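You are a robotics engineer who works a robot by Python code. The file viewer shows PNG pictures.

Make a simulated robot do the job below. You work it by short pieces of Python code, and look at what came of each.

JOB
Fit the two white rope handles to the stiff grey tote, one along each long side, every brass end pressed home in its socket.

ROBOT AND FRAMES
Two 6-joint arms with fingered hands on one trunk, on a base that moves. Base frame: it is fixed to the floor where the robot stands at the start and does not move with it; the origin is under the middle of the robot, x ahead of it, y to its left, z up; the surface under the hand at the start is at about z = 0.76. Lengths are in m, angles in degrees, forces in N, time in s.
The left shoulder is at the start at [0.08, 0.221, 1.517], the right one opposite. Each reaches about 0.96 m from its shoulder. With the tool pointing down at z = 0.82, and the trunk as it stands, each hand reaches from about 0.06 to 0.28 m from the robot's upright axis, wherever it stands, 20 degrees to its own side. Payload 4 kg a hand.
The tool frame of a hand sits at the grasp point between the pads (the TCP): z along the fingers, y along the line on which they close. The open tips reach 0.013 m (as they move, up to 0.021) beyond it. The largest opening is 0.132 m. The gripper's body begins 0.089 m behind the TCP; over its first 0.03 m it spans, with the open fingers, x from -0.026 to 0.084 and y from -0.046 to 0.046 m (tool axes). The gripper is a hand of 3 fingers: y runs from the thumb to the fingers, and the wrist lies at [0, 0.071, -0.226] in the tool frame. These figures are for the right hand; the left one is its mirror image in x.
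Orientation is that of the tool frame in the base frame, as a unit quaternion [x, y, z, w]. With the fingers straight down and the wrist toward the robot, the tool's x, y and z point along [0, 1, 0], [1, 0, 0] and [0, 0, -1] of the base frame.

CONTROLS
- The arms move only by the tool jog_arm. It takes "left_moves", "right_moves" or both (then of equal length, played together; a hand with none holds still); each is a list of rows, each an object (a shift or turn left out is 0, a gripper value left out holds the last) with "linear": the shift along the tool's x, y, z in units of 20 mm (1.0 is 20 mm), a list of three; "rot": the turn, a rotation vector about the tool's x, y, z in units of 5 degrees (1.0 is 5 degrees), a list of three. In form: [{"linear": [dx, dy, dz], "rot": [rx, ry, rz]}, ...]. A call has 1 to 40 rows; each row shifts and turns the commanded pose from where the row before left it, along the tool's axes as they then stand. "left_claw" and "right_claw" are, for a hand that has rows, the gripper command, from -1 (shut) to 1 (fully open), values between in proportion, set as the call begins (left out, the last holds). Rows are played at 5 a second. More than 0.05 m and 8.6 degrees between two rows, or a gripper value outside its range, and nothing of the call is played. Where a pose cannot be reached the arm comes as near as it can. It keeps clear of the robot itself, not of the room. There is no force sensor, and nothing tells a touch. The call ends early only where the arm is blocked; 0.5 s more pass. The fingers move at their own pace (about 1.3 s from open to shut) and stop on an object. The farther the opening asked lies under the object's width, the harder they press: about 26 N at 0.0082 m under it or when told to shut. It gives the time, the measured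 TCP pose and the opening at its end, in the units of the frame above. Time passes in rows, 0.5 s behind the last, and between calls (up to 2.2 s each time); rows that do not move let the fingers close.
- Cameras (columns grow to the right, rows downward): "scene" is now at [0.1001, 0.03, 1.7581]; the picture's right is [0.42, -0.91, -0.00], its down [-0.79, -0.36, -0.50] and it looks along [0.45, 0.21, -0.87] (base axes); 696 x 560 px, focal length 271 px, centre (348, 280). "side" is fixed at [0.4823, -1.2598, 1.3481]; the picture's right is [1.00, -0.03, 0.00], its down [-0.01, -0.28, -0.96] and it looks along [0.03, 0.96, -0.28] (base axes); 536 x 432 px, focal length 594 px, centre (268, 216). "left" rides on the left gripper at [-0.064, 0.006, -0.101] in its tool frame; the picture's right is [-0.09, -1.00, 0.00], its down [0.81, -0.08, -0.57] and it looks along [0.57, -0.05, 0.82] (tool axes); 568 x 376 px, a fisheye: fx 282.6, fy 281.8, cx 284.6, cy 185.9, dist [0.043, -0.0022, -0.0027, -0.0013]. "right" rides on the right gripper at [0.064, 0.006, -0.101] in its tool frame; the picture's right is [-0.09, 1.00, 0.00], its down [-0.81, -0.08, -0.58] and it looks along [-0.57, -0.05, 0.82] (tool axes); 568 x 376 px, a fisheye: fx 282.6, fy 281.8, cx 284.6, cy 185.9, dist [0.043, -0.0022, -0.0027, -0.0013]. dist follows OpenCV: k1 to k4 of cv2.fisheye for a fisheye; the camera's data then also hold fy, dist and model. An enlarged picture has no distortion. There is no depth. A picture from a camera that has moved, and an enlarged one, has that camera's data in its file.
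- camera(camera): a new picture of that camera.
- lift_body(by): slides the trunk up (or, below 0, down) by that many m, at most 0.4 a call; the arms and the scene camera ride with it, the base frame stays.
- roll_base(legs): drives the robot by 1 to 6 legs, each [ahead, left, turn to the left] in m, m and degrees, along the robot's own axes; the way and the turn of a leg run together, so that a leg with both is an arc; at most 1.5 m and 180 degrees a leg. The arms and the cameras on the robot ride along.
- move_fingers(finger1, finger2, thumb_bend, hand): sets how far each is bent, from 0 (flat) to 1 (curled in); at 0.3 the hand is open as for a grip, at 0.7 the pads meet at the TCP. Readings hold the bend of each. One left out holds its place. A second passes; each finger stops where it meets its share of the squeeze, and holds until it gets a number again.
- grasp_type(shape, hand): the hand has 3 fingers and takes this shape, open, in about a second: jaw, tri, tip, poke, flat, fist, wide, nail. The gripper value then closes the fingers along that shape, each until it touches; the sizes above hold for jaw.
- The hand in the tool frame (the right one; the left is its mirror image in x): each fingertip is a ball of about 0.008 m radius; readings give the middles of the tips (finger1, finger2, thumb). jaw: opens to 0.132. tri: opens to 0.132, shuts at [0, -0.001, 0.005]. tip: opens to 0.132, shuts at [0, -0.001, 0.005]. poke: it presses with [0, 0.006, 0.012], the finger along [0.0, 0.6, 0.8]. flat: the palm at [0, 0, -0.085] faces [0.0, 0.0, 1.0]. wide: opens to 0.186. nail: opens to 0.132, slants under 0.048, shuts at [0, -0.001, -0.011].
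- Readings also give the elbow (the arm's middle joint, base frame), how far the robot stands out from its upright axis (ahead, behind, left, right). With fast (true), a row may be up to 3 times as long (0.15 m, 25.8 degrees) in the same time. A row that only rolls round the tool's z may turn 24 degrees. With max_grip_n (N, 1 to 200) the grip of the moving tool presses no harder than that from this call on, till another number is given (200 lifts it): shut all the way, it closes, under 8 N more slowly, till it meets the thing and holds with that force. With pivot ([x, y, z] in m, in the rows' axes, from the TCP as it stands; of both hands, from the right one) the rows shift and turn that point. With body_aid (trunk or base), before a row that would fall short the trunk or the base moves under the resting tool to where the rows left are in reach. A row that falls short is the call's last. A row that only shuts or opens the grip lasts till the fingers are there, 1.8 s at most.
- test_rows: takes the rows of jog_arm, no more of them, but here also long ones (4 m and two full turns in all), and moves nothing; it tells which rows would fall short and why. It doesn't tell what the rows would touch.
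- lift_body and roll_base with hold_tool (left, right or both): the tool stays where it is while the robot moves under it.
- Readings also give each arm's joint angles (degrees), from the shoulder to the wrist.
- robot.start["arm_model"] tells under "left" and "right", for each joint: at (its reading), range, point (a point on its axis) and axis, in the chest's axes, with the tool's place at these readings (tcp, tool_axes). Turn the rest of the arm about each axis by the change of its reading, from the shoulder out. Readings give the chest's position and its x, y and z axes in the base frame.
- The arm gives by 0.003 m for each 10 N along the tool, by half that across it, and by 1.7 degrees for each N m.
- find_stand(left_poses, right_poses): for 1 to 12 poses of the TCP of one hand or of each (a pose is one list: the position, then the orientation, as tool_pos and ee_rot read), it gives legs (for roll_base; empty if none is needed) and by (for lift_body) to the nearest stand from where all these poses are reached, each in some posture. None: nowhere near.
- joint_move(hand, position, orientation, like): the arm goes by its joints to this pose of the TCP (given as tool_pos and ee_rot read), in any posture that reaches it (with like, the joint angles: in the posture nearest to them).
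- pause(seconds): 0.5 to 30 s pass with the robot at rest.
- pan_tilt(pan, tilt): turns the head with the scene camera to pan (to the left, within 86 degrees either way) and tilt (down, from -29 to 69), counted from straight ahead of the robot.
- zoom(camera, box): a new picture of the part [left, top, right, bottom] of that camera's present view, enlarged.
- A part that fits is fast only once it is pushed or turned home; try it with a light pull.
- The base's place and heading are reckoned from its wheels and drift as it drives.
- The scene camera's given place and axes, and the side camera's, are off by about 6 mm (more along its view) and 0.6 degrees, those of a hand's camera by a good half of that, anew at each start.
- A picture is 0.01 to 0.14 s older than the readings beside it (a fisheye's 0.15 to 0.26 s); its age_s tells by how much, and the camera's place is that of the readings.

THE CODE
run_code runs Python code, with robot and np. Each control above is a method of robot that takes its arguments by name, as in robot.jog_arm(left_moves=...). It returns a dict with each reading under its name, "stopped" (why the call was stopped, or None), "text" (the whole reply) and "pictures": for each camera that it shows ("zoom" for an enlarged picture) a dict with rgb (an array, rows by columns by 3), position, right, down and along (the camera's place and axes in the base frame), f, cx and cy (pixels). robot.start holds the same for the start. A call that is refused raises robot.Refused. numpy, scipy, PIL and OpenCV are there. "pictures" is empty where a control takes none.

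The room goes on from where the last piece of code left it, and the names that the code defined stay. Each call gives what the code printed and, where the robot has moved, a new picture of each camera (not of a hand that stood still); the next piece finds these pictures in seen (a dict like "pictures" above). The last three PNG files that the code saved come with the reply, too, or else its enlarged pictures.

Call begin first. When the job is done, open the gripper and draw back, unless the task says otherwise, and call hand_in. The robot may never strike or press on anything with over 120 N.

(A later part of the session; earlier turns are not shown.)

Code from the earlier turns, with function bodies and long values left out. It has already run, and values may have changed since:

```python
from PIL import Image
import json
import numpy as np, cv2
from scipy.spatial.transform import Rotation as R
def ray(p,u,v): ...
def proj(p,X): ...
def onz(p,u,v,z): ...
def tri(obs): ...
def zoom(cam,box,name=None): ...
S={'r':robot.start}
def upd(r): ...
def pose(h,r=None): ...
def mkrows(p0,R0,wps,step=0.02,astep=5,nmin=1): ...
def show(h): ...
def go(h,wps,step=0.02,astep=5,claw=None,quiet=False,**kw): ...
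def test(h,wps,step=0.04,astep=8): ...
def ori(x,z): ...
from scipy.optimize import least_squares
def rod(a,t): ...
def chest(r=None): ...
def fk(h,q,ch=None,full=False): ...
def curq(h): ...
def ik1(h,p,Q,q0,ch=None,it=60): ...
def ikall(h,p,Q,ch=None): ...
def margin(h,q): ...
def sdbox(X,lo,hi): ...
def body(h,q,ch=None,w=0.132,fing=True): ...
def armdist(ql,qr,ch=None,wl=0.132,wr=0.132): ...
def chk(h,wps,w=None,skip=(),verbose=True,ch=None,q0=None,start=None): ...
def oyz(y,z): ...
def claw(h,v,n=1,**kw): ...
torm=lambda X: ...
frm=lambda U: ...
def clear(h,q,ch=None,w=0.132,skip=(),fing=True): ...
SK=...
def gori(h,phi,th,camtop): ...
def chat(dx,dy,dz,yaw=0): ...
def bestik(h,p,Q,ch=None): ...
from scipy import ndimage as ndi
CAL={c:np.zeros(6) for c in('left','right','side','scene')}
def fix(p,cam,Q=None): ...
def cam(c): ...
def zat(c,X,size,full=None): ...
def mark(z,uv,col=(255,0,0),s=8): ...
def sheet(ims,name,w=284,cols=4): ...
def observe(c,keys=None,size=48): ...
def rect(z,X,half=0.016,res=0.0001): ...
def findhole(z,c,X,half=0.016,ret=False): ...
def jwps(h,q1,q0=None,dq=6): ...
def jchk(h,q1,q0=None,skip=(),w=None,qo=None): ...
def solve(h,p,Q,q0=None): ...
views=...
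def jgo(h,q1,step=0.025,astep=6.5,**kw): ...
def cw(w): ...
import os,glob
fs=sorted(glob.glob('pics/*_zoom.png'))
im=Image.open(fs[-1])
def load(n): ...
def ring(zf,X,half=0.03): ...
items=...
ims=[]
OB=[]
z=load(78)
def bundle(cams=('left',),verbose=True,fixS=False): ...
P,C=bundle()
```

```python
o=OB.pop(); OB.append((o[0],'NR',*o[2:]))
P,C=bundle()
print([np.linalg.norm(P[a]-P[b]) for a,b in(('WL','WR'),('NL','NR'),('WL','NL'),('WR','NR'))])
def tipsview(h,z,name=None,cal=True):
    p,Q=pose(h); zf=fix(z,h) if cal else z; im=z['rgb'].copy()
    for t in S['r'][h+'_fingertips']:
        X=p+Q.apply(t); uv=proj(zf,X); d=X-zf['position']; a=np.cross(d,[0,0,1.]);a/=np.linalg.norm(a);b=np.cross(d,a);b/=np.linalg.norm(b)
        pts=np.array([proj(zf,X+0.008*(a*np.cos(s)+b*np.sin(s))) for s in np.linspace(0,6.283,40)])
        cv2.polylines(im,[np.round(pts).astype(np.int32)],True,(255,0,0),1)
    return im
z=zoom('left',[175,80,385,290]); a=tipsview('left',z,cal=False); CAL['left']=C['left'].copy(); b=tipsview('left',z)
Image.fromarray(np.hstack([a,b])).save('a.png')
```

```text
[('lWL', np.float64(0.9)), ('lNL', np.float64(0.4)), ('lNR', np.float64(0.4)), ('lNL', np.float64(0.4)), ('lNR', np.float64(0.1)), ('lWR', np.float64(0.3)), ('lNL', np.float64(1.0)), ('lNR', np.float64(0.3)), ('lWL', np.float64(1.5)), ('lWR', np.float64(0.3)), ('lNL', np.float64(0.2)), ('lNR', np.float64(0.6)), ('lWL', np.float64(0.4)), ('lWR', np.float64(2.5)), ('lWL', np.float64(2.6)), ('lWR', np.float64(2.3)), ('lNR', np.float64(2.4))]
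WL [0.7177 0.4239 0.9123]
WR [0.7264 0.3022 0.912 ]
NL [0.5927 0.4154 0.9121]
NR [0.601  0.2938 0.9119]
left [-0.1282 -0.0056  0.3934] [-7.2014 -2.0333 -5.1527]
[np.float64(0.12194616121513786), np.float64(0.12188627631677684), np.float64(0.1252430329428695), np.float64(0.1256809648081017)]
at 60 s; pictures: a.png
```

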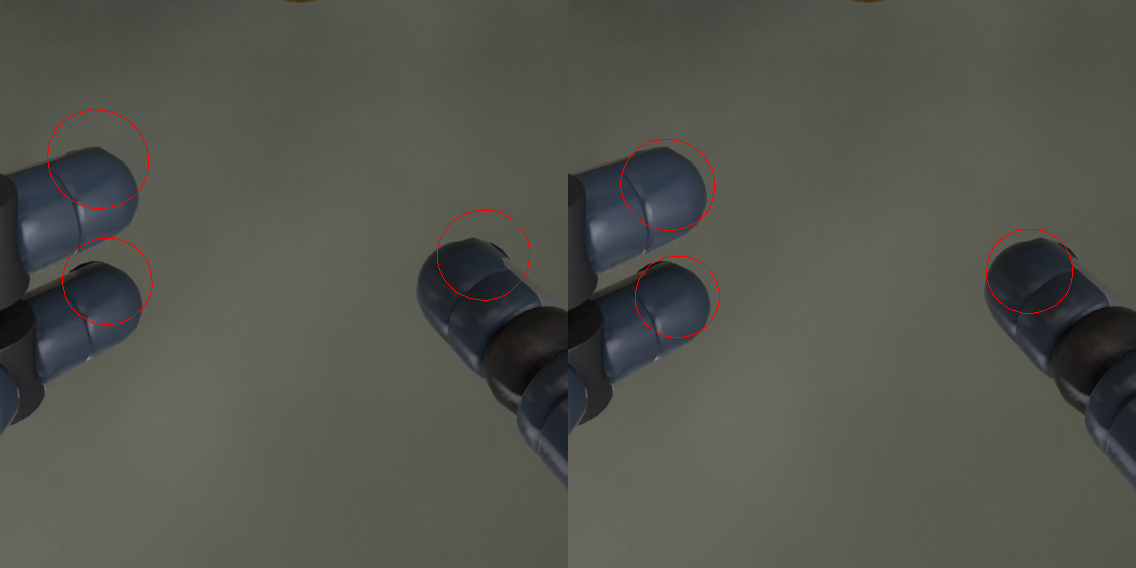

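```python
SK.update(P)
zL=z; pL,QL=pose('left'); 
TIPOB=[('left',QL,pL+QL.apply(t),*ray(zL,*uv)) for t,uv in zip(S['r']['left_fingertips'],[(95,192),(101,300),(462,280)])]
PARKL=np.array([8,8,122,-45,-65,-72.])
wps=[(pL+[-0.05,0.03,0.10],QL)]; ok,q=chk('left',wps); print(jchk('left',PARKL,q),fk('left',PARKL)[0],clear('left',PARKL,chat(-0.01,0.163,-0.14)))
go('left',wps); jgo('left',PARKL)
viewsR=[([0.62,0.22,1.05],gori('right',30,40,1)),([0.60,0.28,1.04],gori('right',60,50,1)),([0.63,0.27,1.04],R.from_euler('z',25,degrees=True)*ori([0,1,0],[1,0,-0.6])),([0.62,0.27,1.02],gori('right',60,60,0)),([0.69,0.28,0.99],gori('right',45,50,0))]
q0=curq('right')
for p,Q in viewsR:
    q=solve('right',p,Q,q0)
    if q is None: print(None); continue
    print(q.round(0),jchk('right',q,q0,w=0.09)); q0=q
```

```text
[0.6533 0.4537 1.0913] q [  1.  11. 104. -40. -78. -81.] margin 36.6 err 0.0 jump 5 (0.065, 'tip', 'pier') (0.239, 'wrist', 'cam')
((0.093, 'tip', 'pier'), (0.287, 'wrist', 'fore'), 65) [0.6444 0.5328 1.27  ] (0.028, 'fore', 'sign')
left t 61.5 pos [0.6518 0.4513 1.0919] x [ 0.767 -0.004  0.641] z [ 0.641 -0.012 -0.767] w 0.0503 q [0.4, 10.8, 0.0, 104.4, -40.2, -78.2, -80.8]
left t 63.9 pos [0.6458 0.5336 1.267 ] x [ 0.343 -0.018  0.939] z [ 0.931  0.141 -0.338] w 0.0503 q [7.7, 7.6, 0.0, 122.2, -46.1, -65.1, -71.3]
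[-17.  12.  92.  53. -72.  55.] ((0.042, 'tip', 'sill'), (0.229, 'wrist', 'cam'), 72)
[-19.  27.  72.  55. -98.  43.] ((0.107, 'tip', 'tote'), (0.192, 'wrist', 'cam'), 73)
[-32.  18.  86.  -2. -85.   7.] ((0.063, 'tip', 'tote'), (0.124, 'wrist', 'wrist'), 85)
[ -32.   20.   83.  -26.  -62. -103.] ((0.074, 'tip', 'tote'), (0.124, 'wrist', 'wrist'), 62)
[-32.  27.  63. -41. -52. -74.] ((0.034, 'tip', 'sill'), (0.129, 'wrist', 'wrist'), 52)
at 64 s; pictures: scene, left, side
```

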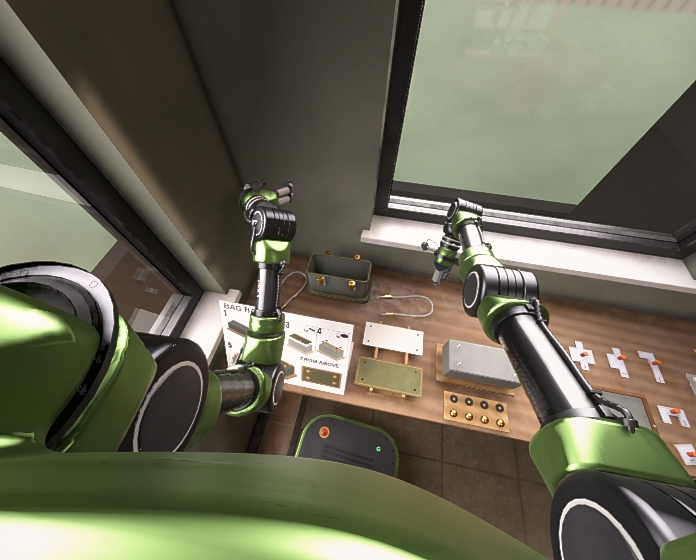

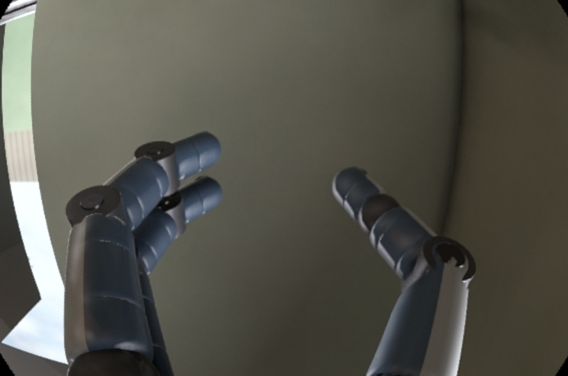

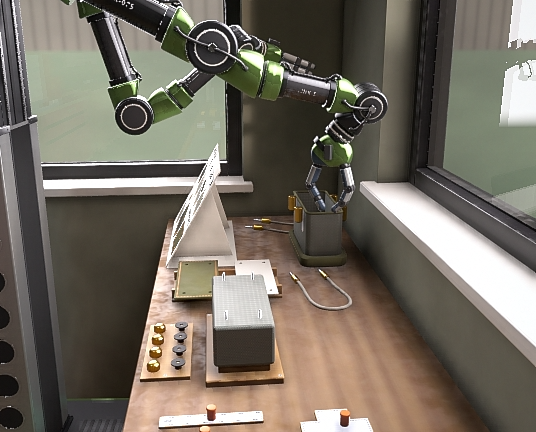

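```python
def observe(c,keys=None,size=60):
    full=cam(c); ims=[]; Q=pose(c)[1] if c in('left','right') else R.identity()
    for k in keys or SK:
        z=zat(c,SK[k],size,full)
        if z is None: continue
        zf=fix(z,c); X,mx=ring(zf,SK[k],0.025); uv=proj(zf,X); good=mx>0.78
        ims.append(mark(z,uv,(255,0,0) if good else (0,0,255),20))
        if good: OB.append((c,k,Q,*ray(z,*uv)))
    return ims
ims=[]
for i,(p,Q) in enumerate(viewsR):
    q=solve('right',p,Q); jgo('right',q)
    if i==0: claw('right',cw(0.06))
    n=len(OB); ims+=observe('right'); print(len(OB)-n)
sheet(ims,'a',w=180,cols=6)
zR=zoom('right',[175,80,385,290]); pR,QR=pose('right'); tipsR=S['r']['right_fingertips']
P,C=bundle(('left','right')); CAL['right']=C['right'].copy()
Image.fromarray(tipsview('right',zR)).save('b.png')
zS=zoom('side',[275,175,365,247],'c')
```

```text
right t 67.7 pos [0.619  0.2197 1.0519] x [0.556 0.321 0.767] z [ 0.666  0.381 -0.642] w 0.0142 q [-17.1, 11.3, 0.0, 91.8, 52.6, -71.9, 55.3]
right w 0.0592 bend [0.52, 0.52, 0.52] tips [[0.0123, 0.0381, 0.0047], [-0.0119, 0.0381, 0.005], [0.0009, -0.0397, 0.0043]]
4
right t 70.9 pos [0.6001 0.2799 1.0424] x [0.386 0.664 0.64 ] z [ 0.321  0.554 -0.768] w 0.0592 q [-19.1, 26.7, 0.0, 72.5, 54.7, -98.1, 42.9]
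4
right t 75.5 pos [0.6289 0.2698 1.0391] x [-0.423  0.906  0.003] z [ 0.777  0.365 -0.513] w 0.0592 q [-32.4, 17.8, 0.0, 86.1, -2.3, -85.0, 7.2]
2
right t 80.9 pos [0.623  0.2705 1.0202] x [-0.433 -0.752 -0.497] z [ 0.246  0.433 -0.868] w 0.0592 q [-31.8, 20.4, 0.0, 82.3, -25.9, -61.2, -103.3]
4
right t 82.4 pos [0.6868 0.2774 0.9897] x [-0.541 -0.537 -0.646] z [ 0.457  0.457 -0.763] w 0.0592 q [-31.6, 26.5, 0.0, 64.0, -41.0, -51.2, -73.2]
2
[('lWL', np.float64(0.6)), ('lNL', np.float64(0.1)), ('lNR', np.float64(0.4)), ('lNL', np.float64(0.1)), ('lNR', np.float64(0.3)), ('lWR', np.float64(1.4)), ('lNL', np.float64(0.9)), ('lNR', np.float64(1.5)), ('lWL', np.float64(1.8)), ('lWR', np.float64(0.3)), ('lNL', np.float64(0.4)), ('lNR', np.float64(0.2)), ('lWL', np.float64(1.6)), ('lWR', np.float64(3.6)), ('lWL', np.float64(2.3)), ('lWR', np.float64(2.3)), ('lNR', np.float64(3.4)), ('rWL', np.float64(0.5)), ('rWR', np.float64(1.5)), ('rNL', np.float64(0.5)), ('rNR', np.float64(0.8)), ('rWL', np.float64(0.7)), ('rWR', np.float64(0.3)), ('rNL', np.float64(0.4)), ('rNR', np.float64(0.6)), ('rWR', np.float64(0.7)), ('rNR', np.float64(0.6)), ('rWL', np.float64(0.9)), ('rWR', np.float64(0.6)), ('rNL', np.float64(1.4)), ('rNR', np.float64(1.4)), ('rWR', np.float64(0.4)), ('rNL', np.float64(1.4))]
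WL [0.7195 0.4231 0.9102]
WR [0.7294 0.3019 0.9104]
NL [0.5954 0.4136 0.9103]
NR [0.6048 0.2923 0.9101]
left [-0.1584  0.0003 -0.1741] [-7.108  -1.4823 -1.1251]
right [-0.0953 -0.3274  0.5972] [ 0.5561  1.8663 -6.4831]
at 82 s; pictures: scene, right, side, a.png, b.png, c.png
```

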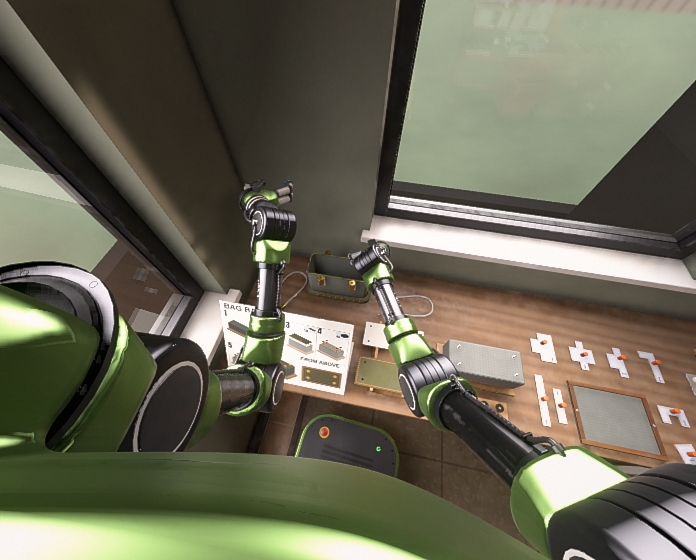

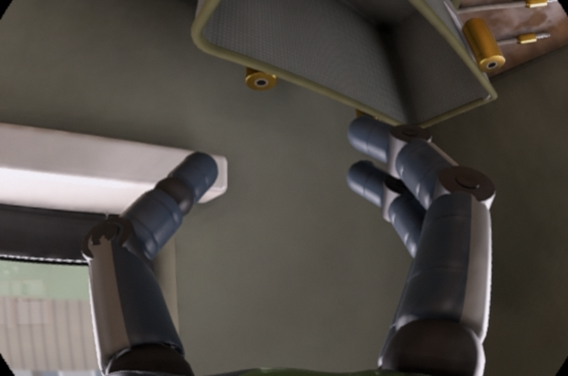

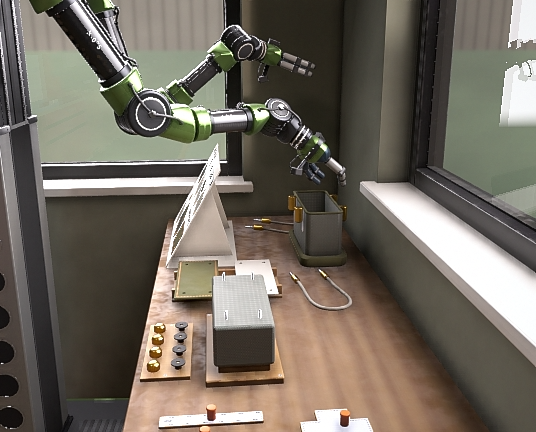

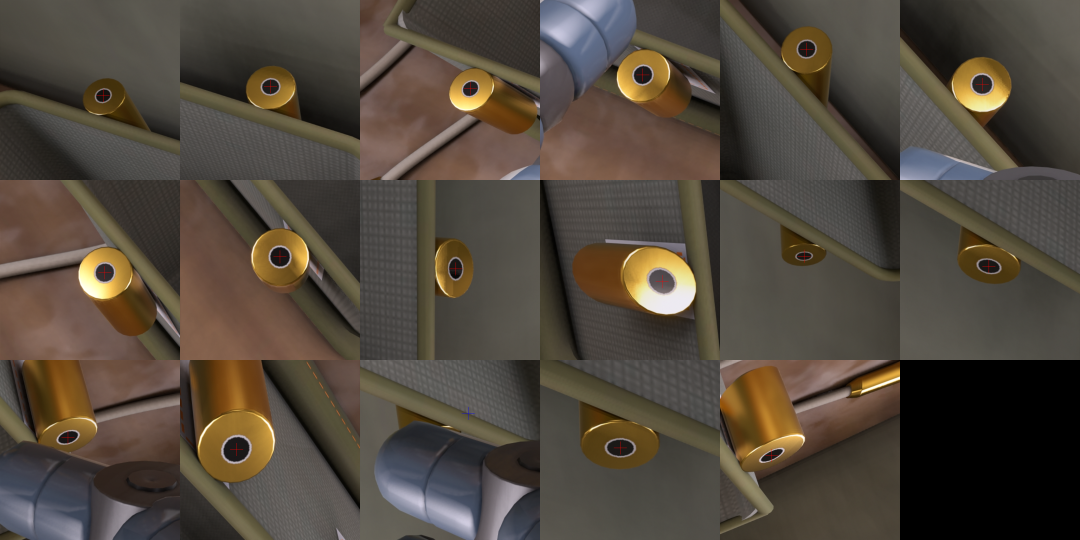

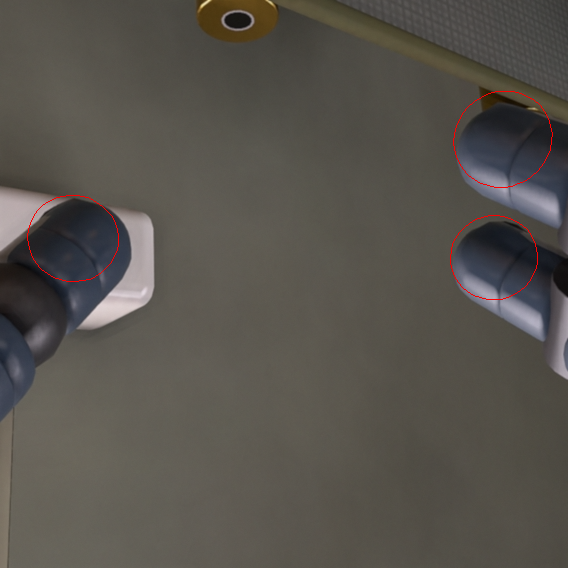

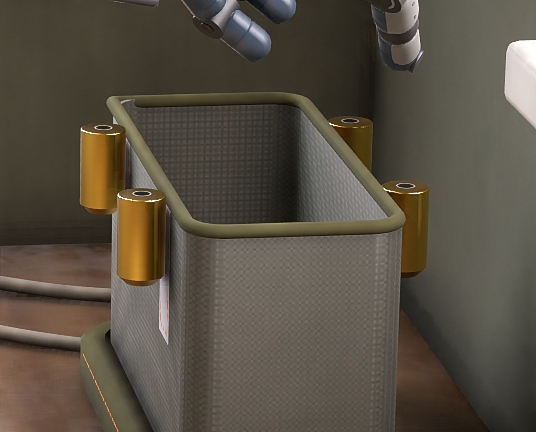

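```python
SK.update(P); CAL['left']=C['left'].copy()
for k,uv in dict(NL=(103.5,127.5),NR=(141.5,193),WL=(350,120.5),WR=(405,185.5)).items(): OB.append(('side',k,R.identity(),*ray(zS,*uv)))
P,C=bundle(('left','right','side'),verbose=False); SK.update(P); CAL.update({k:v.copy() for k,v in C.items()}); print(P,C)
sd=fix(cam('side'),'side'); zq=zoom('side',[270,245,370,325],'a'); zqf=fix(zq,'side')
QP=oyz([0,-1,0],[0,0,-1])
for dz in(-0.1,-0.13,-0.16):
    ch=chat(-0.011,0.163,dz); print(dz,[(q.round(0),clear('right',q,ch,0.04,('table',))) for q in bestik('right',[0.645,-0.035,0.773],QP,ch)],clear('left',curq('left'),ch))
p,Q=pose('right')
w1=[(p+[-0.05,-0.05,0.06],Q)]; ok,q=chk('right',w1)
q1=solve('right',[0.66,0.02,0.98],oyz([0,-1,0],[0.55,0,-1]),np.array([-10,20,70,50,-80,60.])); print(q1,jchk('right',q1,q))
```

```text
{'WL': array([0.7193, 0.423 , 0.9103]), 'WR': array([0.7292, 0.3019, 0.9105]), 'NL': array([0.5956, 0.4135, 0.9103]), 'NR': array([0.605 , 0.2923, 0.9102])} {'left': array([-0.0026, -0.0003, -0.0036, -0.0069, -0.0014, -0.0008]), 'right': array([-0.0011, -0.0056,  0.0107,  0.0004,  0.002 , -0.006 ]), 'side': array([-0.0032,  0.0005,  0.0014, -0.0018, -0.0124,  0.0001])}
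-0.1 [(array([  5.,  38.,  33.,  41., -79.,  74.]), (0.067, 'cam', 'sill'))] (0.063, 'fore', 'sign')
-0.13 [(array([  5.,  35.,  45.,  40., -85.,  80.]), (0.067, 'cam', 'sill'))] (0.037, 'fore', 'sign')
-0.16 [(array([  5.,  33.,  53.,  40., -90.,  84.]), (0.067, 'cam', 'sill'))] (0.014, 'fore', 'sign')
[0.6368 0.2274 1.0497] q [-30.  15.  91. -33. -63. -87.] margin 52.2 err 0.0 jump 7 (0.061, 'tip', 'sill') (0.152, 'wrist', 'wrist')
[ -1.0392  15.4551  83.2322  41.425  -74.1067  77.581 ] ((0.074, 'tip', 'sill'), (0.162, 'wrist', 'wrist'), 63)
at 82 s; pictures: a.png
```

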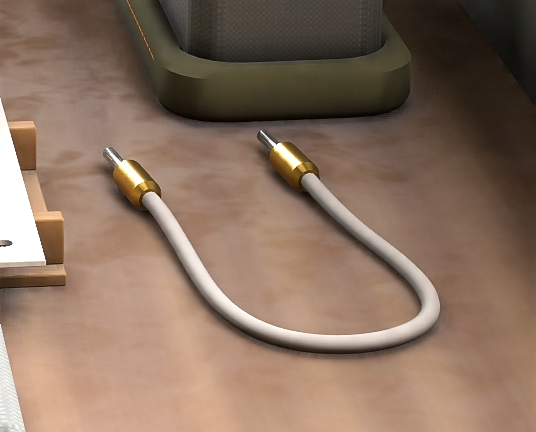

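```python
go('right',w1); jgo('right',q1)
RV=[fix(zoom('right',[110,0,440,300],'a'),'right')]
for qq in([8,-8,138,-45,-60,-72.],[8,12,135,-45,-65,-72.]): print(jchk('left',np.array(qq)),fk('left',qq)[0],clear('left',qq,chat(-0.011,0.163,-0.12)))
PARKL=np.array([8,12,135,-45,-65,-72.]); jgo('left',PARKL)
r=upd(robot.lift_body(by=-0.11)); show('right')
RV.append(fix(zoom('right',[110,0,440,300],'b'),'right'))
```

```text
right t 84.0 pos [0.6364 0.2298 1.0484] x [-0.541 -0.537 -0.646] z [ 0.457  0.457 -0.763] w 0.0592 q [-29.8, 15.4, 0.0, 90.5, -33.7, -62.5, -86.1]
right t 96.5 pos [0.662  0.0188 0.9834] x [0.875 0.004 0.484] z [ 0.484 -0.001 -0.875] w 0.0592 q [-1.0, 15.5, 0.0, 83.6, 41.4, -74.3, 77.4]
((0.111, 'tip', 'pier'), (0.294, 'elbow', 'elbow'), 60) [0.5465 0.5104 1.2763] (0.081, 'cam', 'sign')
((0.108, 'tip', 'pier'), (0.294, 'elbow', 'elbow'), 65) [0.6106 0.5272 1.4191] (0.067, 'fore', 'sign')
left t 98.9 pos [0.6132 0.5295 1.4139] x [ 0.058 -0.063  0.996] z [ 0.989  0.138 -0.049] w 0.0503 q [8.2, 11.4, 0.0, 135.4, -44.9, -64.6, -71.9]
right t 101.0 pos [0.6597 0.019  0.8737] x [0.874 0.004 0.486] z [ 0.486  0.001 -0.874] w 0.0592 q [-1.0, 15.5, 0.0, 83.6, 41.4, -74.3, 77.5]
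at 101 s; pictures: scene, right, left, side, a.png, b.png
```

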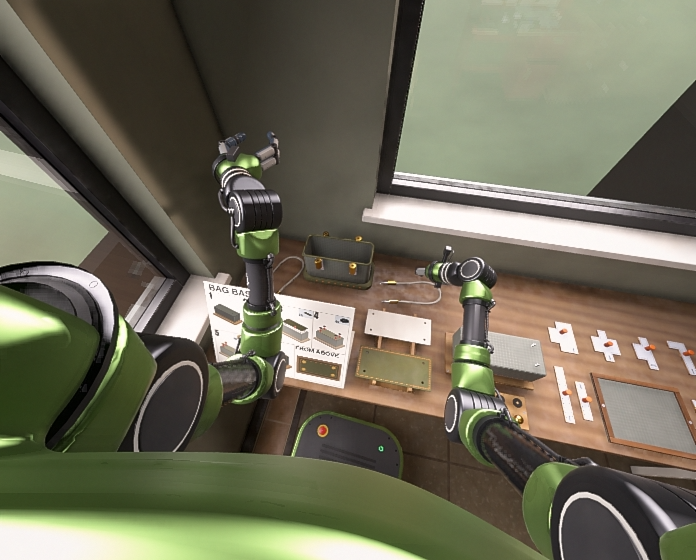

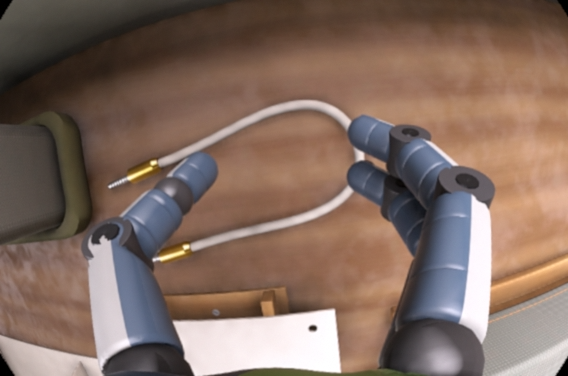

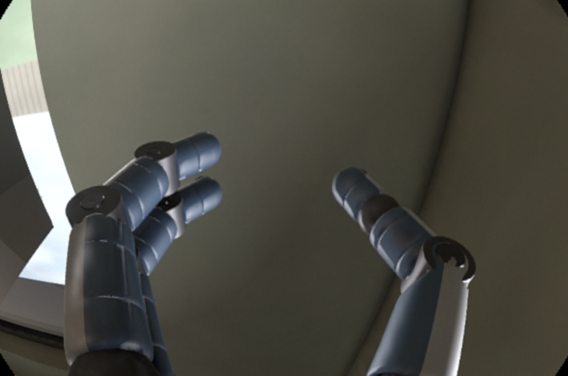

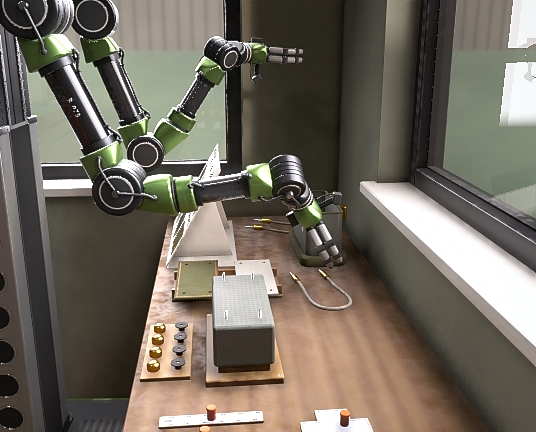

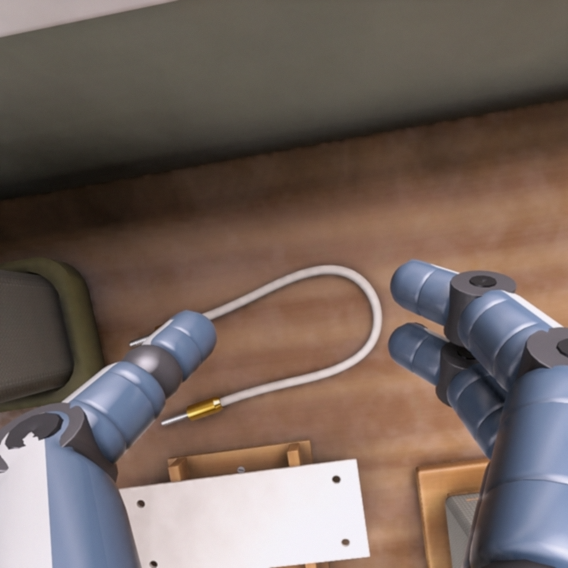

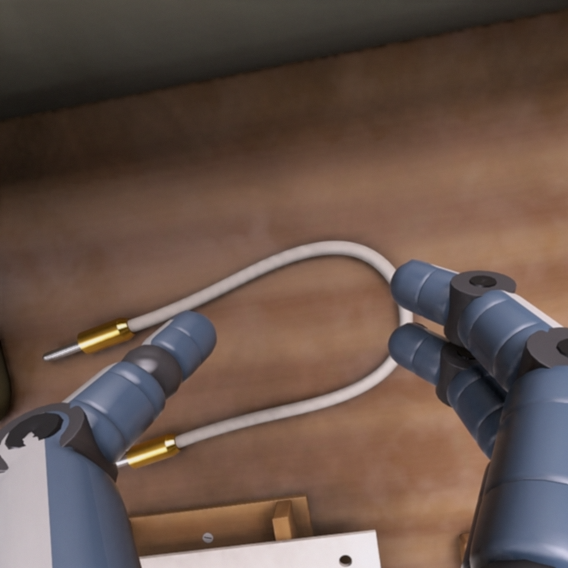

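```python
print(tri([(RV[1],45,358),(RV[0],132,344),(zqf,262,133)]))
print(tri([(RV[1],133,324),(zqf,308,180)]), tri([(RV[1],178,441),(RV[0],222,402),(zqf,150,199)]))
pts=[(222,402),(270,387),(320,375),(352,362),(370,343),(377,318),(372,295),(355,277),(328,269),(300,274),(260,291),(210,315)]
X=np.array([onz(RV[0],*uv,0.764) for uv in pts]); print(X[:,:2].round(4).tolist())
print('len',np.linalg.norm(np.diff(np.vstack([X,onz(RV[1],133,324,0.767)]),axis=0),axis=1).sum())
im=zq['rgb'].copy()
for x in X: im=mark(im,proj(zqf,x),s=4)
im2=RV[1]['rgb'].copy()
for x in X: im2=mark(im2,proj(RV[1],x),s=4)
Image.fromarray(im).save('a.png');Image.fromarray(im2).save('b.png')
```

```text
(array([0.6531, 0.1926, 0.7665]), [0.0011, 0.0008, 0.0004])
(array([0.6694, 0.1328, 0.7656]), [0.0005, 0.0005]) (array([0.5911, 0.1128, 0.7656]), [0.0006, 0.0007, 0.001])
[[0.5901, 0.1131], [0.601, 0.0655], [0.6086, 0.0173], [0.6185, -0.0134], [0.6347, -0.0312], [0.6571, -0.0391], [0.6783, -0.036], [0.6958, -0.0219], [0.7051, 0.0019], [0.7031, 0.0277], [0.6912, 0.0658], [0.6735, 0.1149]]
len 0.3828657037088198
at 101 s; pictures: a.png, b.png
```

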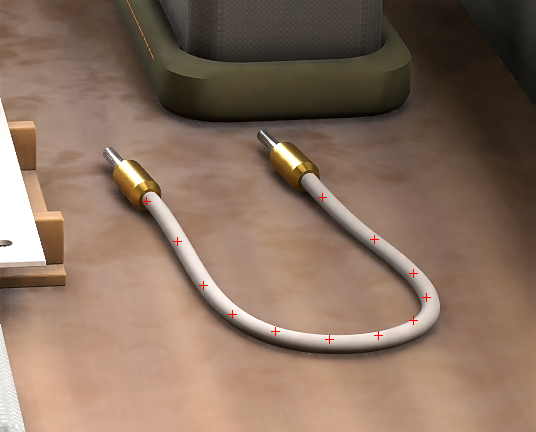

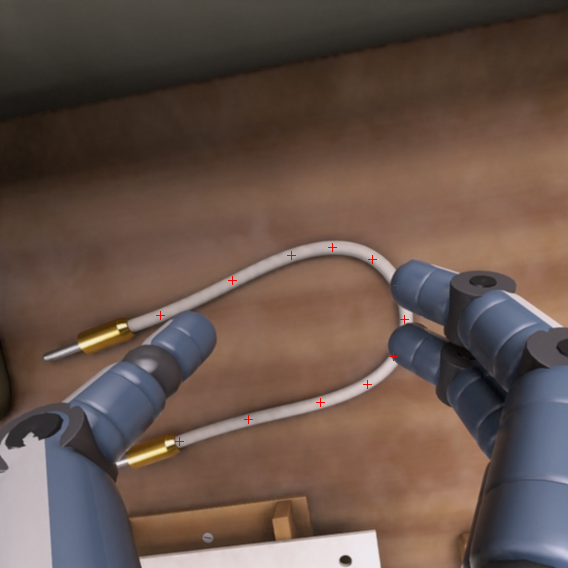

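```python
claw('right',cw(0.036))
wps=[([0.662,-0.040,0.83],QP),([0.662,-0.040,0.782],QP)]
ok,q=chk('right',wps,skip=('table',))
if ok: go('right',wps,step=0.012)
z=zoom('right',[175,60,385,270],'a'); zz=zoom('side',[290,260,370,325],'b')
```

```text
right w 0.0377 bend [0.59, 0.59, 0.59] tips [[0.0123, 0.0262, 0.005], [-0.0123, 0.0262, 0.0047], [0.0002, -0.027, 0.0026]]
[ 0.662 -0.04   0.83 ] q [  5.  37.  47.  40. -89.  83.] margin 26.2 err 0.0001 jump 9 (0.037, 'cam', 'sill') (0.3, 'elbow', 'elbow')
[ 0.662 -0.04   0.782] q [  5.  42.  29.  41. -79.  74.] margin 27.3 err 0.0001 jump 8 (0.037, 'cam', 'sill') (0.316, 'upper', 'upper')
right t 105.2 pos [ 0.663  -0.0404  0.7809] x [1.    0.    0.002] z [ 0.002 -0.004 -1.   ] w 0.0377 q [4.8, 42.7, 0.0, 28.4, 40.7, -78.3, 73.9]
at 105 s; pictures: scene, right, side, a.png, b.png
```

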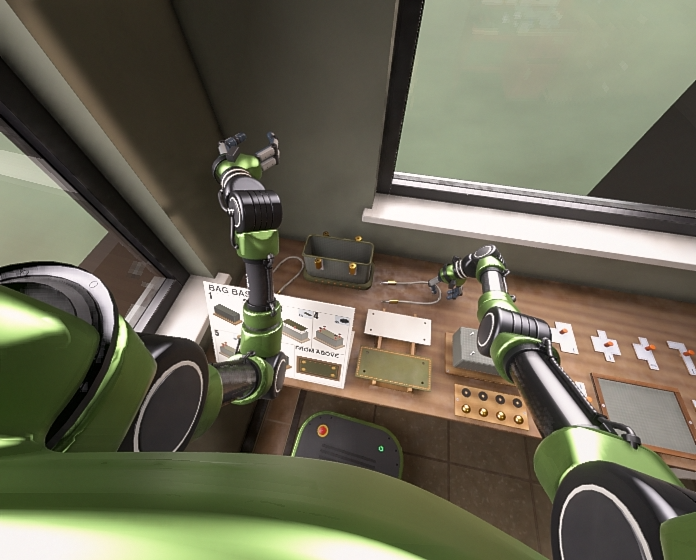

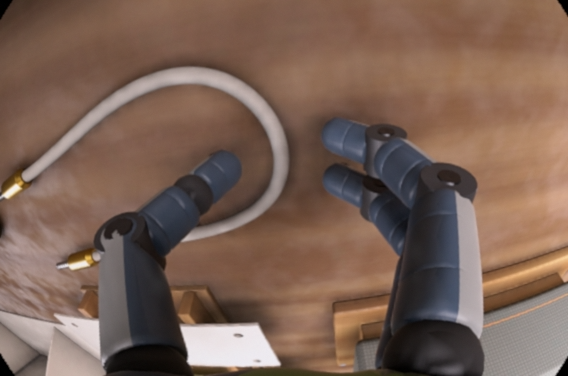

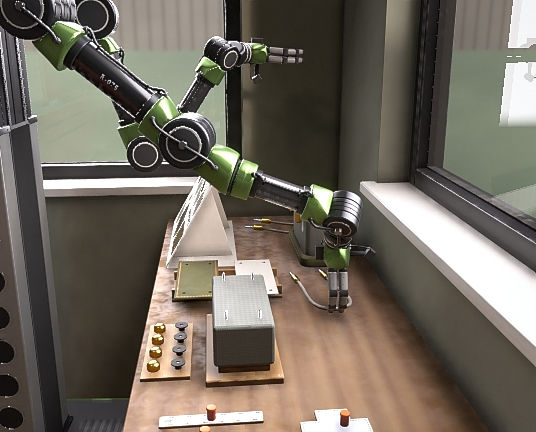

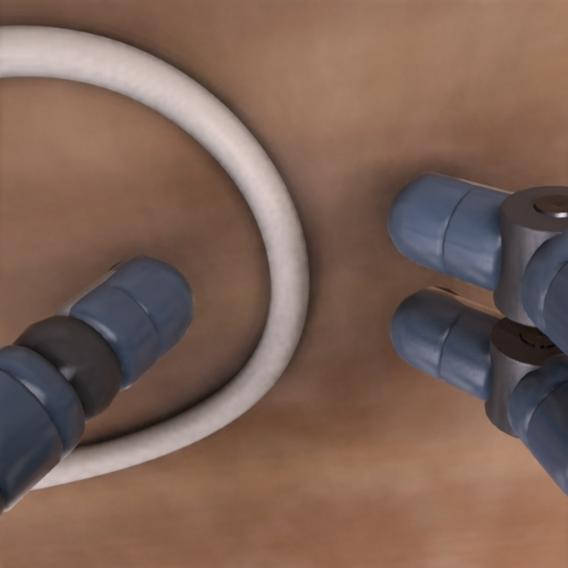

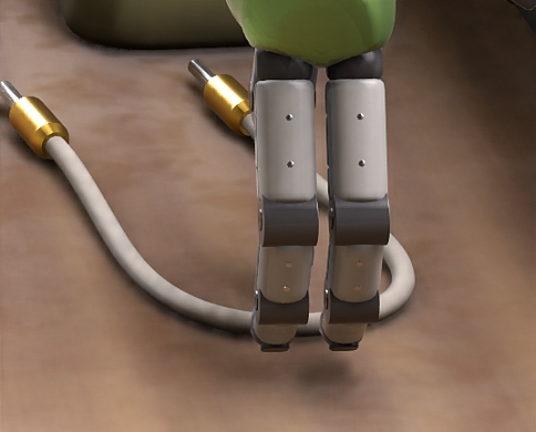

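```python
def rel(h,d,rv=None,step=0.01,astep=4,quiet=False,pivot=None,**kw):
    p,Q=pose(h); d=np.array(d,float); dR=R.identity() if rv is None else R.from_rotvec(np.radians(rv))
    p1=p+d if pivot is None else np.array(pivot)+dR.apply(p-pivot)+d
    return go(h,[(p1,dR*Q)],step,astep,quiet=quiet,**kw)
for dz in(0.005,0.002,0.002,0.001):
    rel('right',[0,0,-dz]); print(S['r']['right_fingertips'])
zz=zoom('side',[310,280,360,320],'b')
```

```text
right t 106.8 pos [ 0.6625 -0.0405  0.7783] x [1.    0.    0.004] z [ 0.004 -0.004 -1.   ] w 0.0377 q [4.7, 43.5, 0.0, 26.0, 40.9, -77.1, 72.9]
[[0.0123, 0.0262, 0.005], [-0.0123, 0.0262, 0.0047], [-0.0003, -0.0276, 0.0037]]
right t 107.3 pos [ 0.6623 -0.0409  0.7746] x [1.    0.    0.002] z [ 0.002 -0.004 -1.   ] w 0.0377 q [4.7, 44.0, 0.0, 24.8, 41.0, -76.5, 72.4]
[[0.0123, 0.0262, 0.005], [-0.0123, 0.0262, 0.0047], [-0.0003, -0.0276, 0.0037]]
right t 108.1 pos [ 0.6614 -0.0397  0.7736] x [1.    0.    0.004] z [ 0.004 -0.004 -1.   ] w 0.0382 q [4.7, 44.7, 0.0, 23.0, 41.2, -75.7, 71.7]
[[0.0123, 0.0262, 0.005], [-0.0123, 0.0262, 0.0047], [-0.0003, -0.0276, 0.0037]]
right t 109.2 pos [ 0.6636 -0.0408  0.7745] x [1.    0.    0.004] z [ 0.004 -0.004 -1.   ] w 0.0363 q [4.8, 45.4, 0.0, 21.7, 41.3, -75.2, 71.2]
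[[0.0125, 0.025, 0.0053], [-0.0117, 0.0247, 0.0044], [-0.0003, -0.0276, 0.0037]]
at 109 s; pictures: scene, right, side, b.png
```

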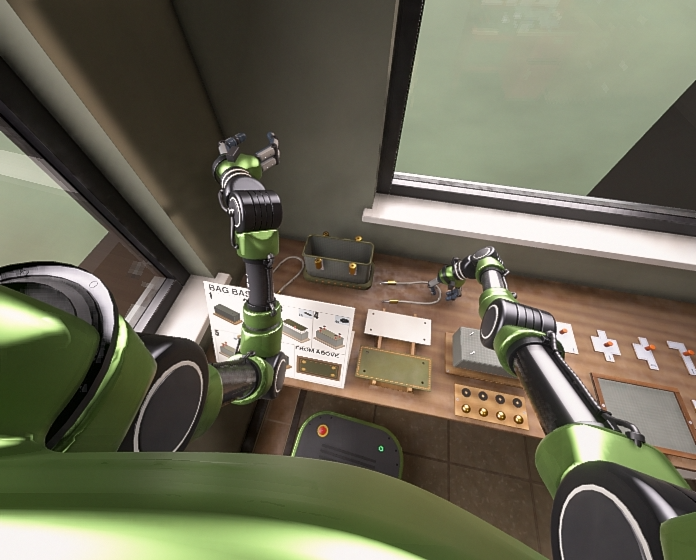

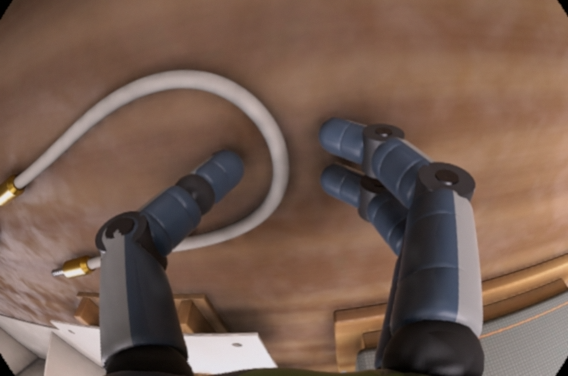

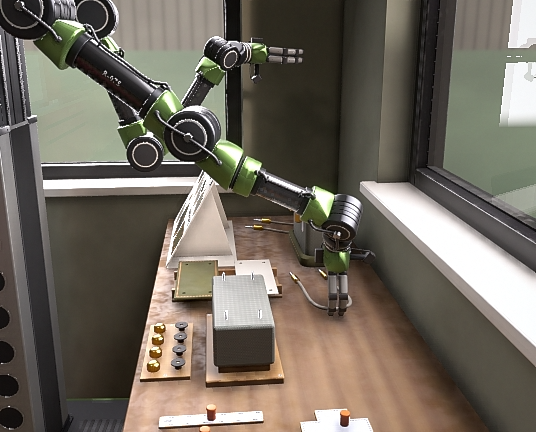

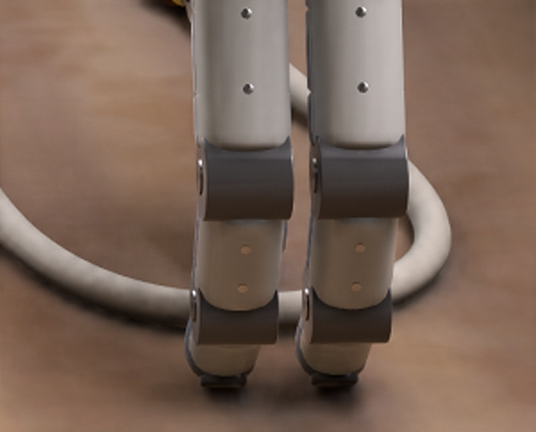

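```python
claw('right',-1,n=2,max_grip_n=12)
z=zoom('right',[205,70,365,230],'a')
rel('right',[0,0,0.03],step=0.006); print(S['r']['right_fingertips'])
z=zoom('right',[205,70,365,230],'b')
```

```text
right w 0.0151 bend [0.66, 0.66, 0.64] tips [[0.0114, 0.0141, 0.0041], [-0.0119, 0.0137, 0.0053], [0.0003, -0.0189, 0.0038]]
right t 111.9 pos [ 0.6615 -0.0411  0.8033] x [ 1.    -0.002  0.   ] z [-0.    -0.002 -1.   ] w 0.0002 q [4.8, 38.9, 0.0, 39.1, 40.0, -83.7, 78.5]
[[0.0119, -0.0003, 0.0057], [-0.0118, 0.0011, 0.0044], [-0.0005, -0.0047, 0.0024]]
at 112 s; pictures: scene, right, side, a.png, b.png
```

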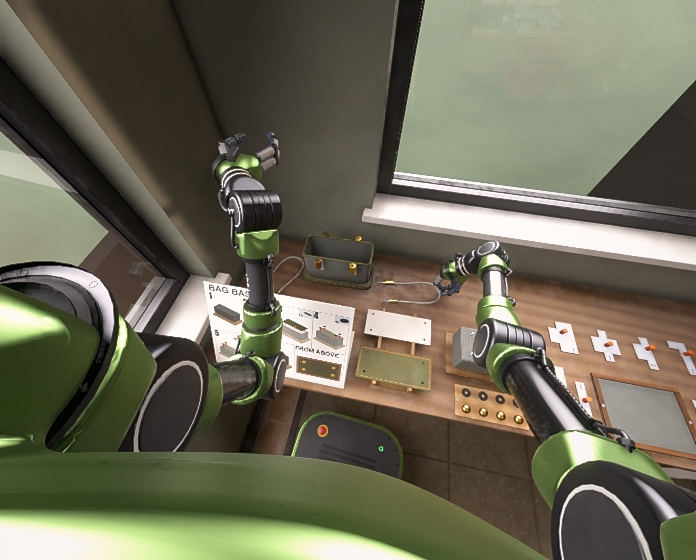

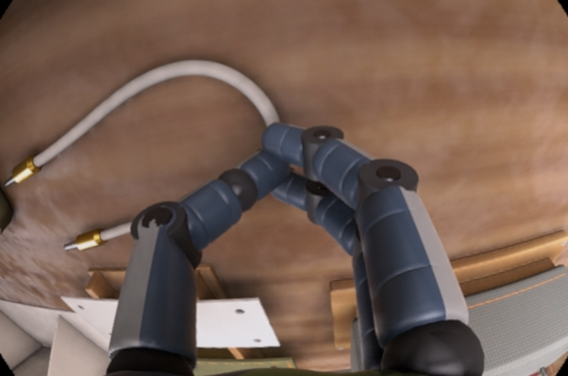

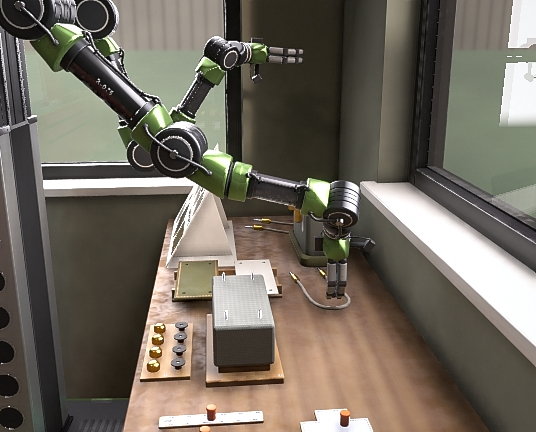

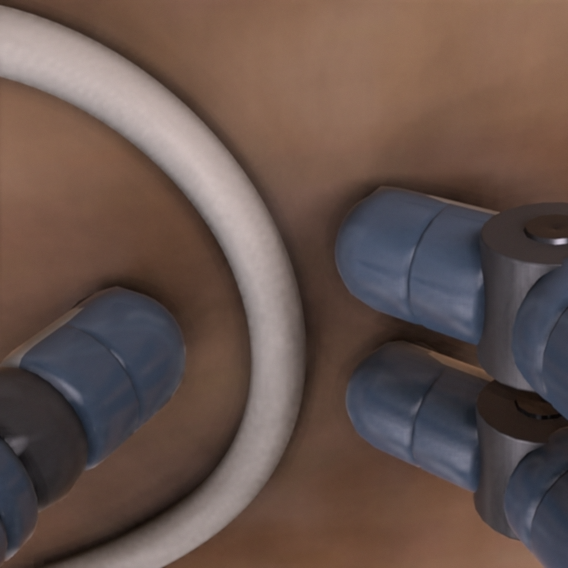

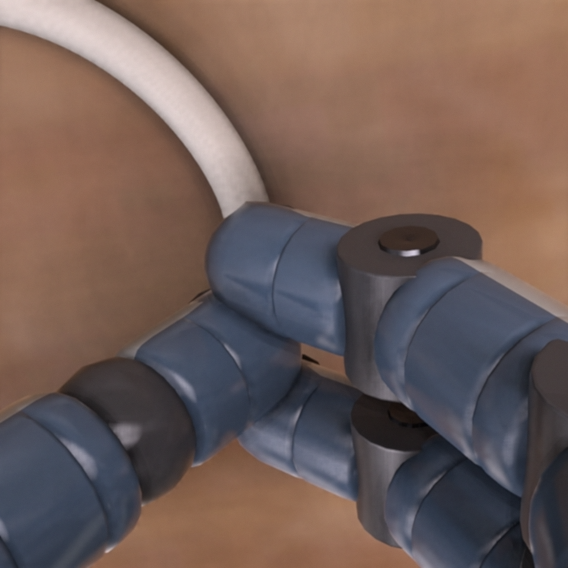

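```python
r=upd(robot.lift_body(by=-0.02,hold_tool='right'))
upd(robot.grasp_type(shape='nail',hand='right'))
claw('right',cw(0.022),max_grip_n=200)
go('right',[([0.662,-0.040,0.768],QP)],step=0.008)
z=zoom('right',[205,70,365,230],'a'); zz=zoom('side',[310,280,360,320],'b')
```

```text
right w 0.0214 bend [0.69, 0.69, 0.48] tips [[0.0119, 0.0194, -0.0105], [-0.0116, 0.0187, -0.0102], [-0.0006, -0.02, -0.0117]]
right t 118.7 pos [ 0.66   -0.0407  0.7701] x [ 1.    -0.002  0.   ] z [-0.    -0.002 -1.   ] w 0.0214 q [4.8, 40.4, 0.0, 34.0, 40.4, -80.9, 76.2]
at 119 s; pictures: scene, right, left, side, a.png, b.png
```

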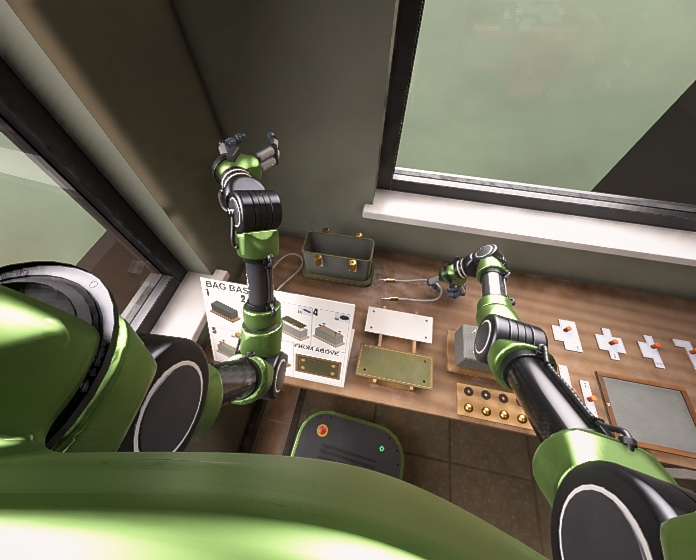

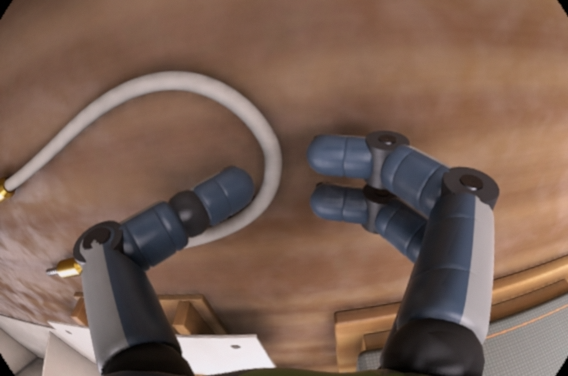

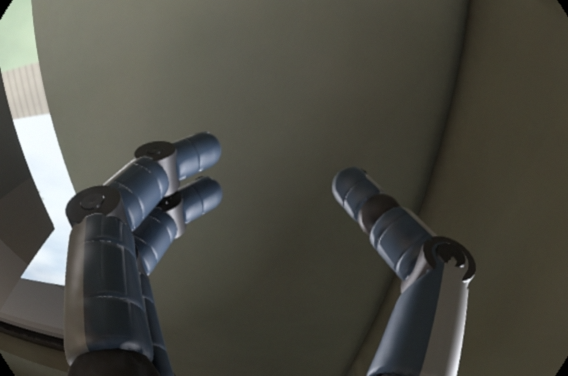

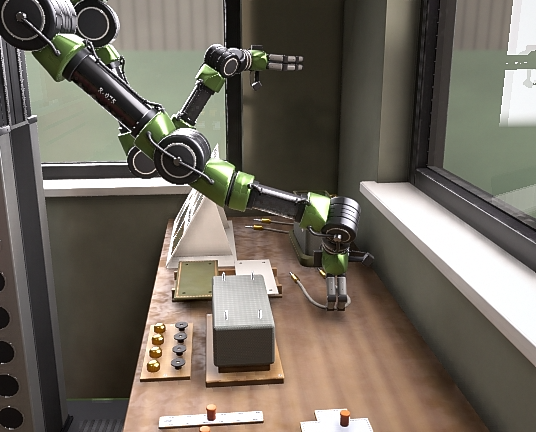

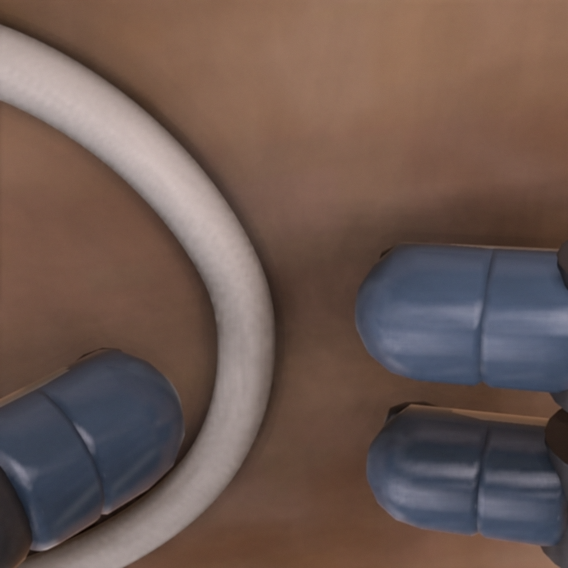

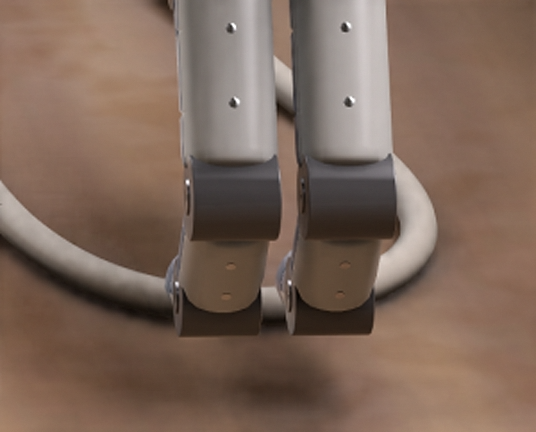

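```python
for dz in(0.006,0.003,0.0015):
    rel('right',[0.0005,0,-dz]); print(S['r']['right_fingertips'])
zz=zoom('side',[310,280,360,320],'b')
claw('right',-1,n=3,max_grip_n=8)
z=zoom('right',[205,90,365,250],'a')
```

```text
right t 119.5 pos [ 0.6608 -0.0388  0.7636] x [ 1.    -0.002  0.   ] z [-0.    -0.002 -1.   ] w 0.0214 q [4.8, 41.7, 0.0, 30.4, 40.6, -79.2, 74.7]
[[0.0119, 0.0194, -0.0105], [-0.0116, 0.0187, -0.0102], [-0.0006, -0.02, -0.0117]]
right t 120.2 pos [ 0.6615 -0.0397  0.7598] x [ 1.    -0.002  0.   ] z [-0.    -0.002 -1.   ] w 0.0214 q [4.8, 42.7, 0.0, 27.8, 40.8, -78.0, 73.7]
[[0.0119, 0.0194, -0.0105], [-0.0116, 0.0187, -0.0102], [-0.0006, -0.02, -0.0117]]
right t 121.1 pos [ 0.6623 -0.0388  0.759 ] x [ 1.    -0.002  0.   ] z [-0.    -0.002 -1.   ] w 0.0215 q [4.8, 43.8, 0.0, 25.4, 41.1, -77.0, 72.8]
[[0.0119, 0.0194, -0.0105], [-0.0116, 0.0187, -0.0102], [-0.0006, -0.02, -0.0117]]
right w 0.0 bend [0.75, 0.75, 0.58] tips [[0.0127, 0.0075, -0.0099], [-0.0121, 0.0068, -0.0091], [-0.0005, -0.0096, -0.0126]]
at 123 s; pictures: scene, right, side, b.png, a.png
```

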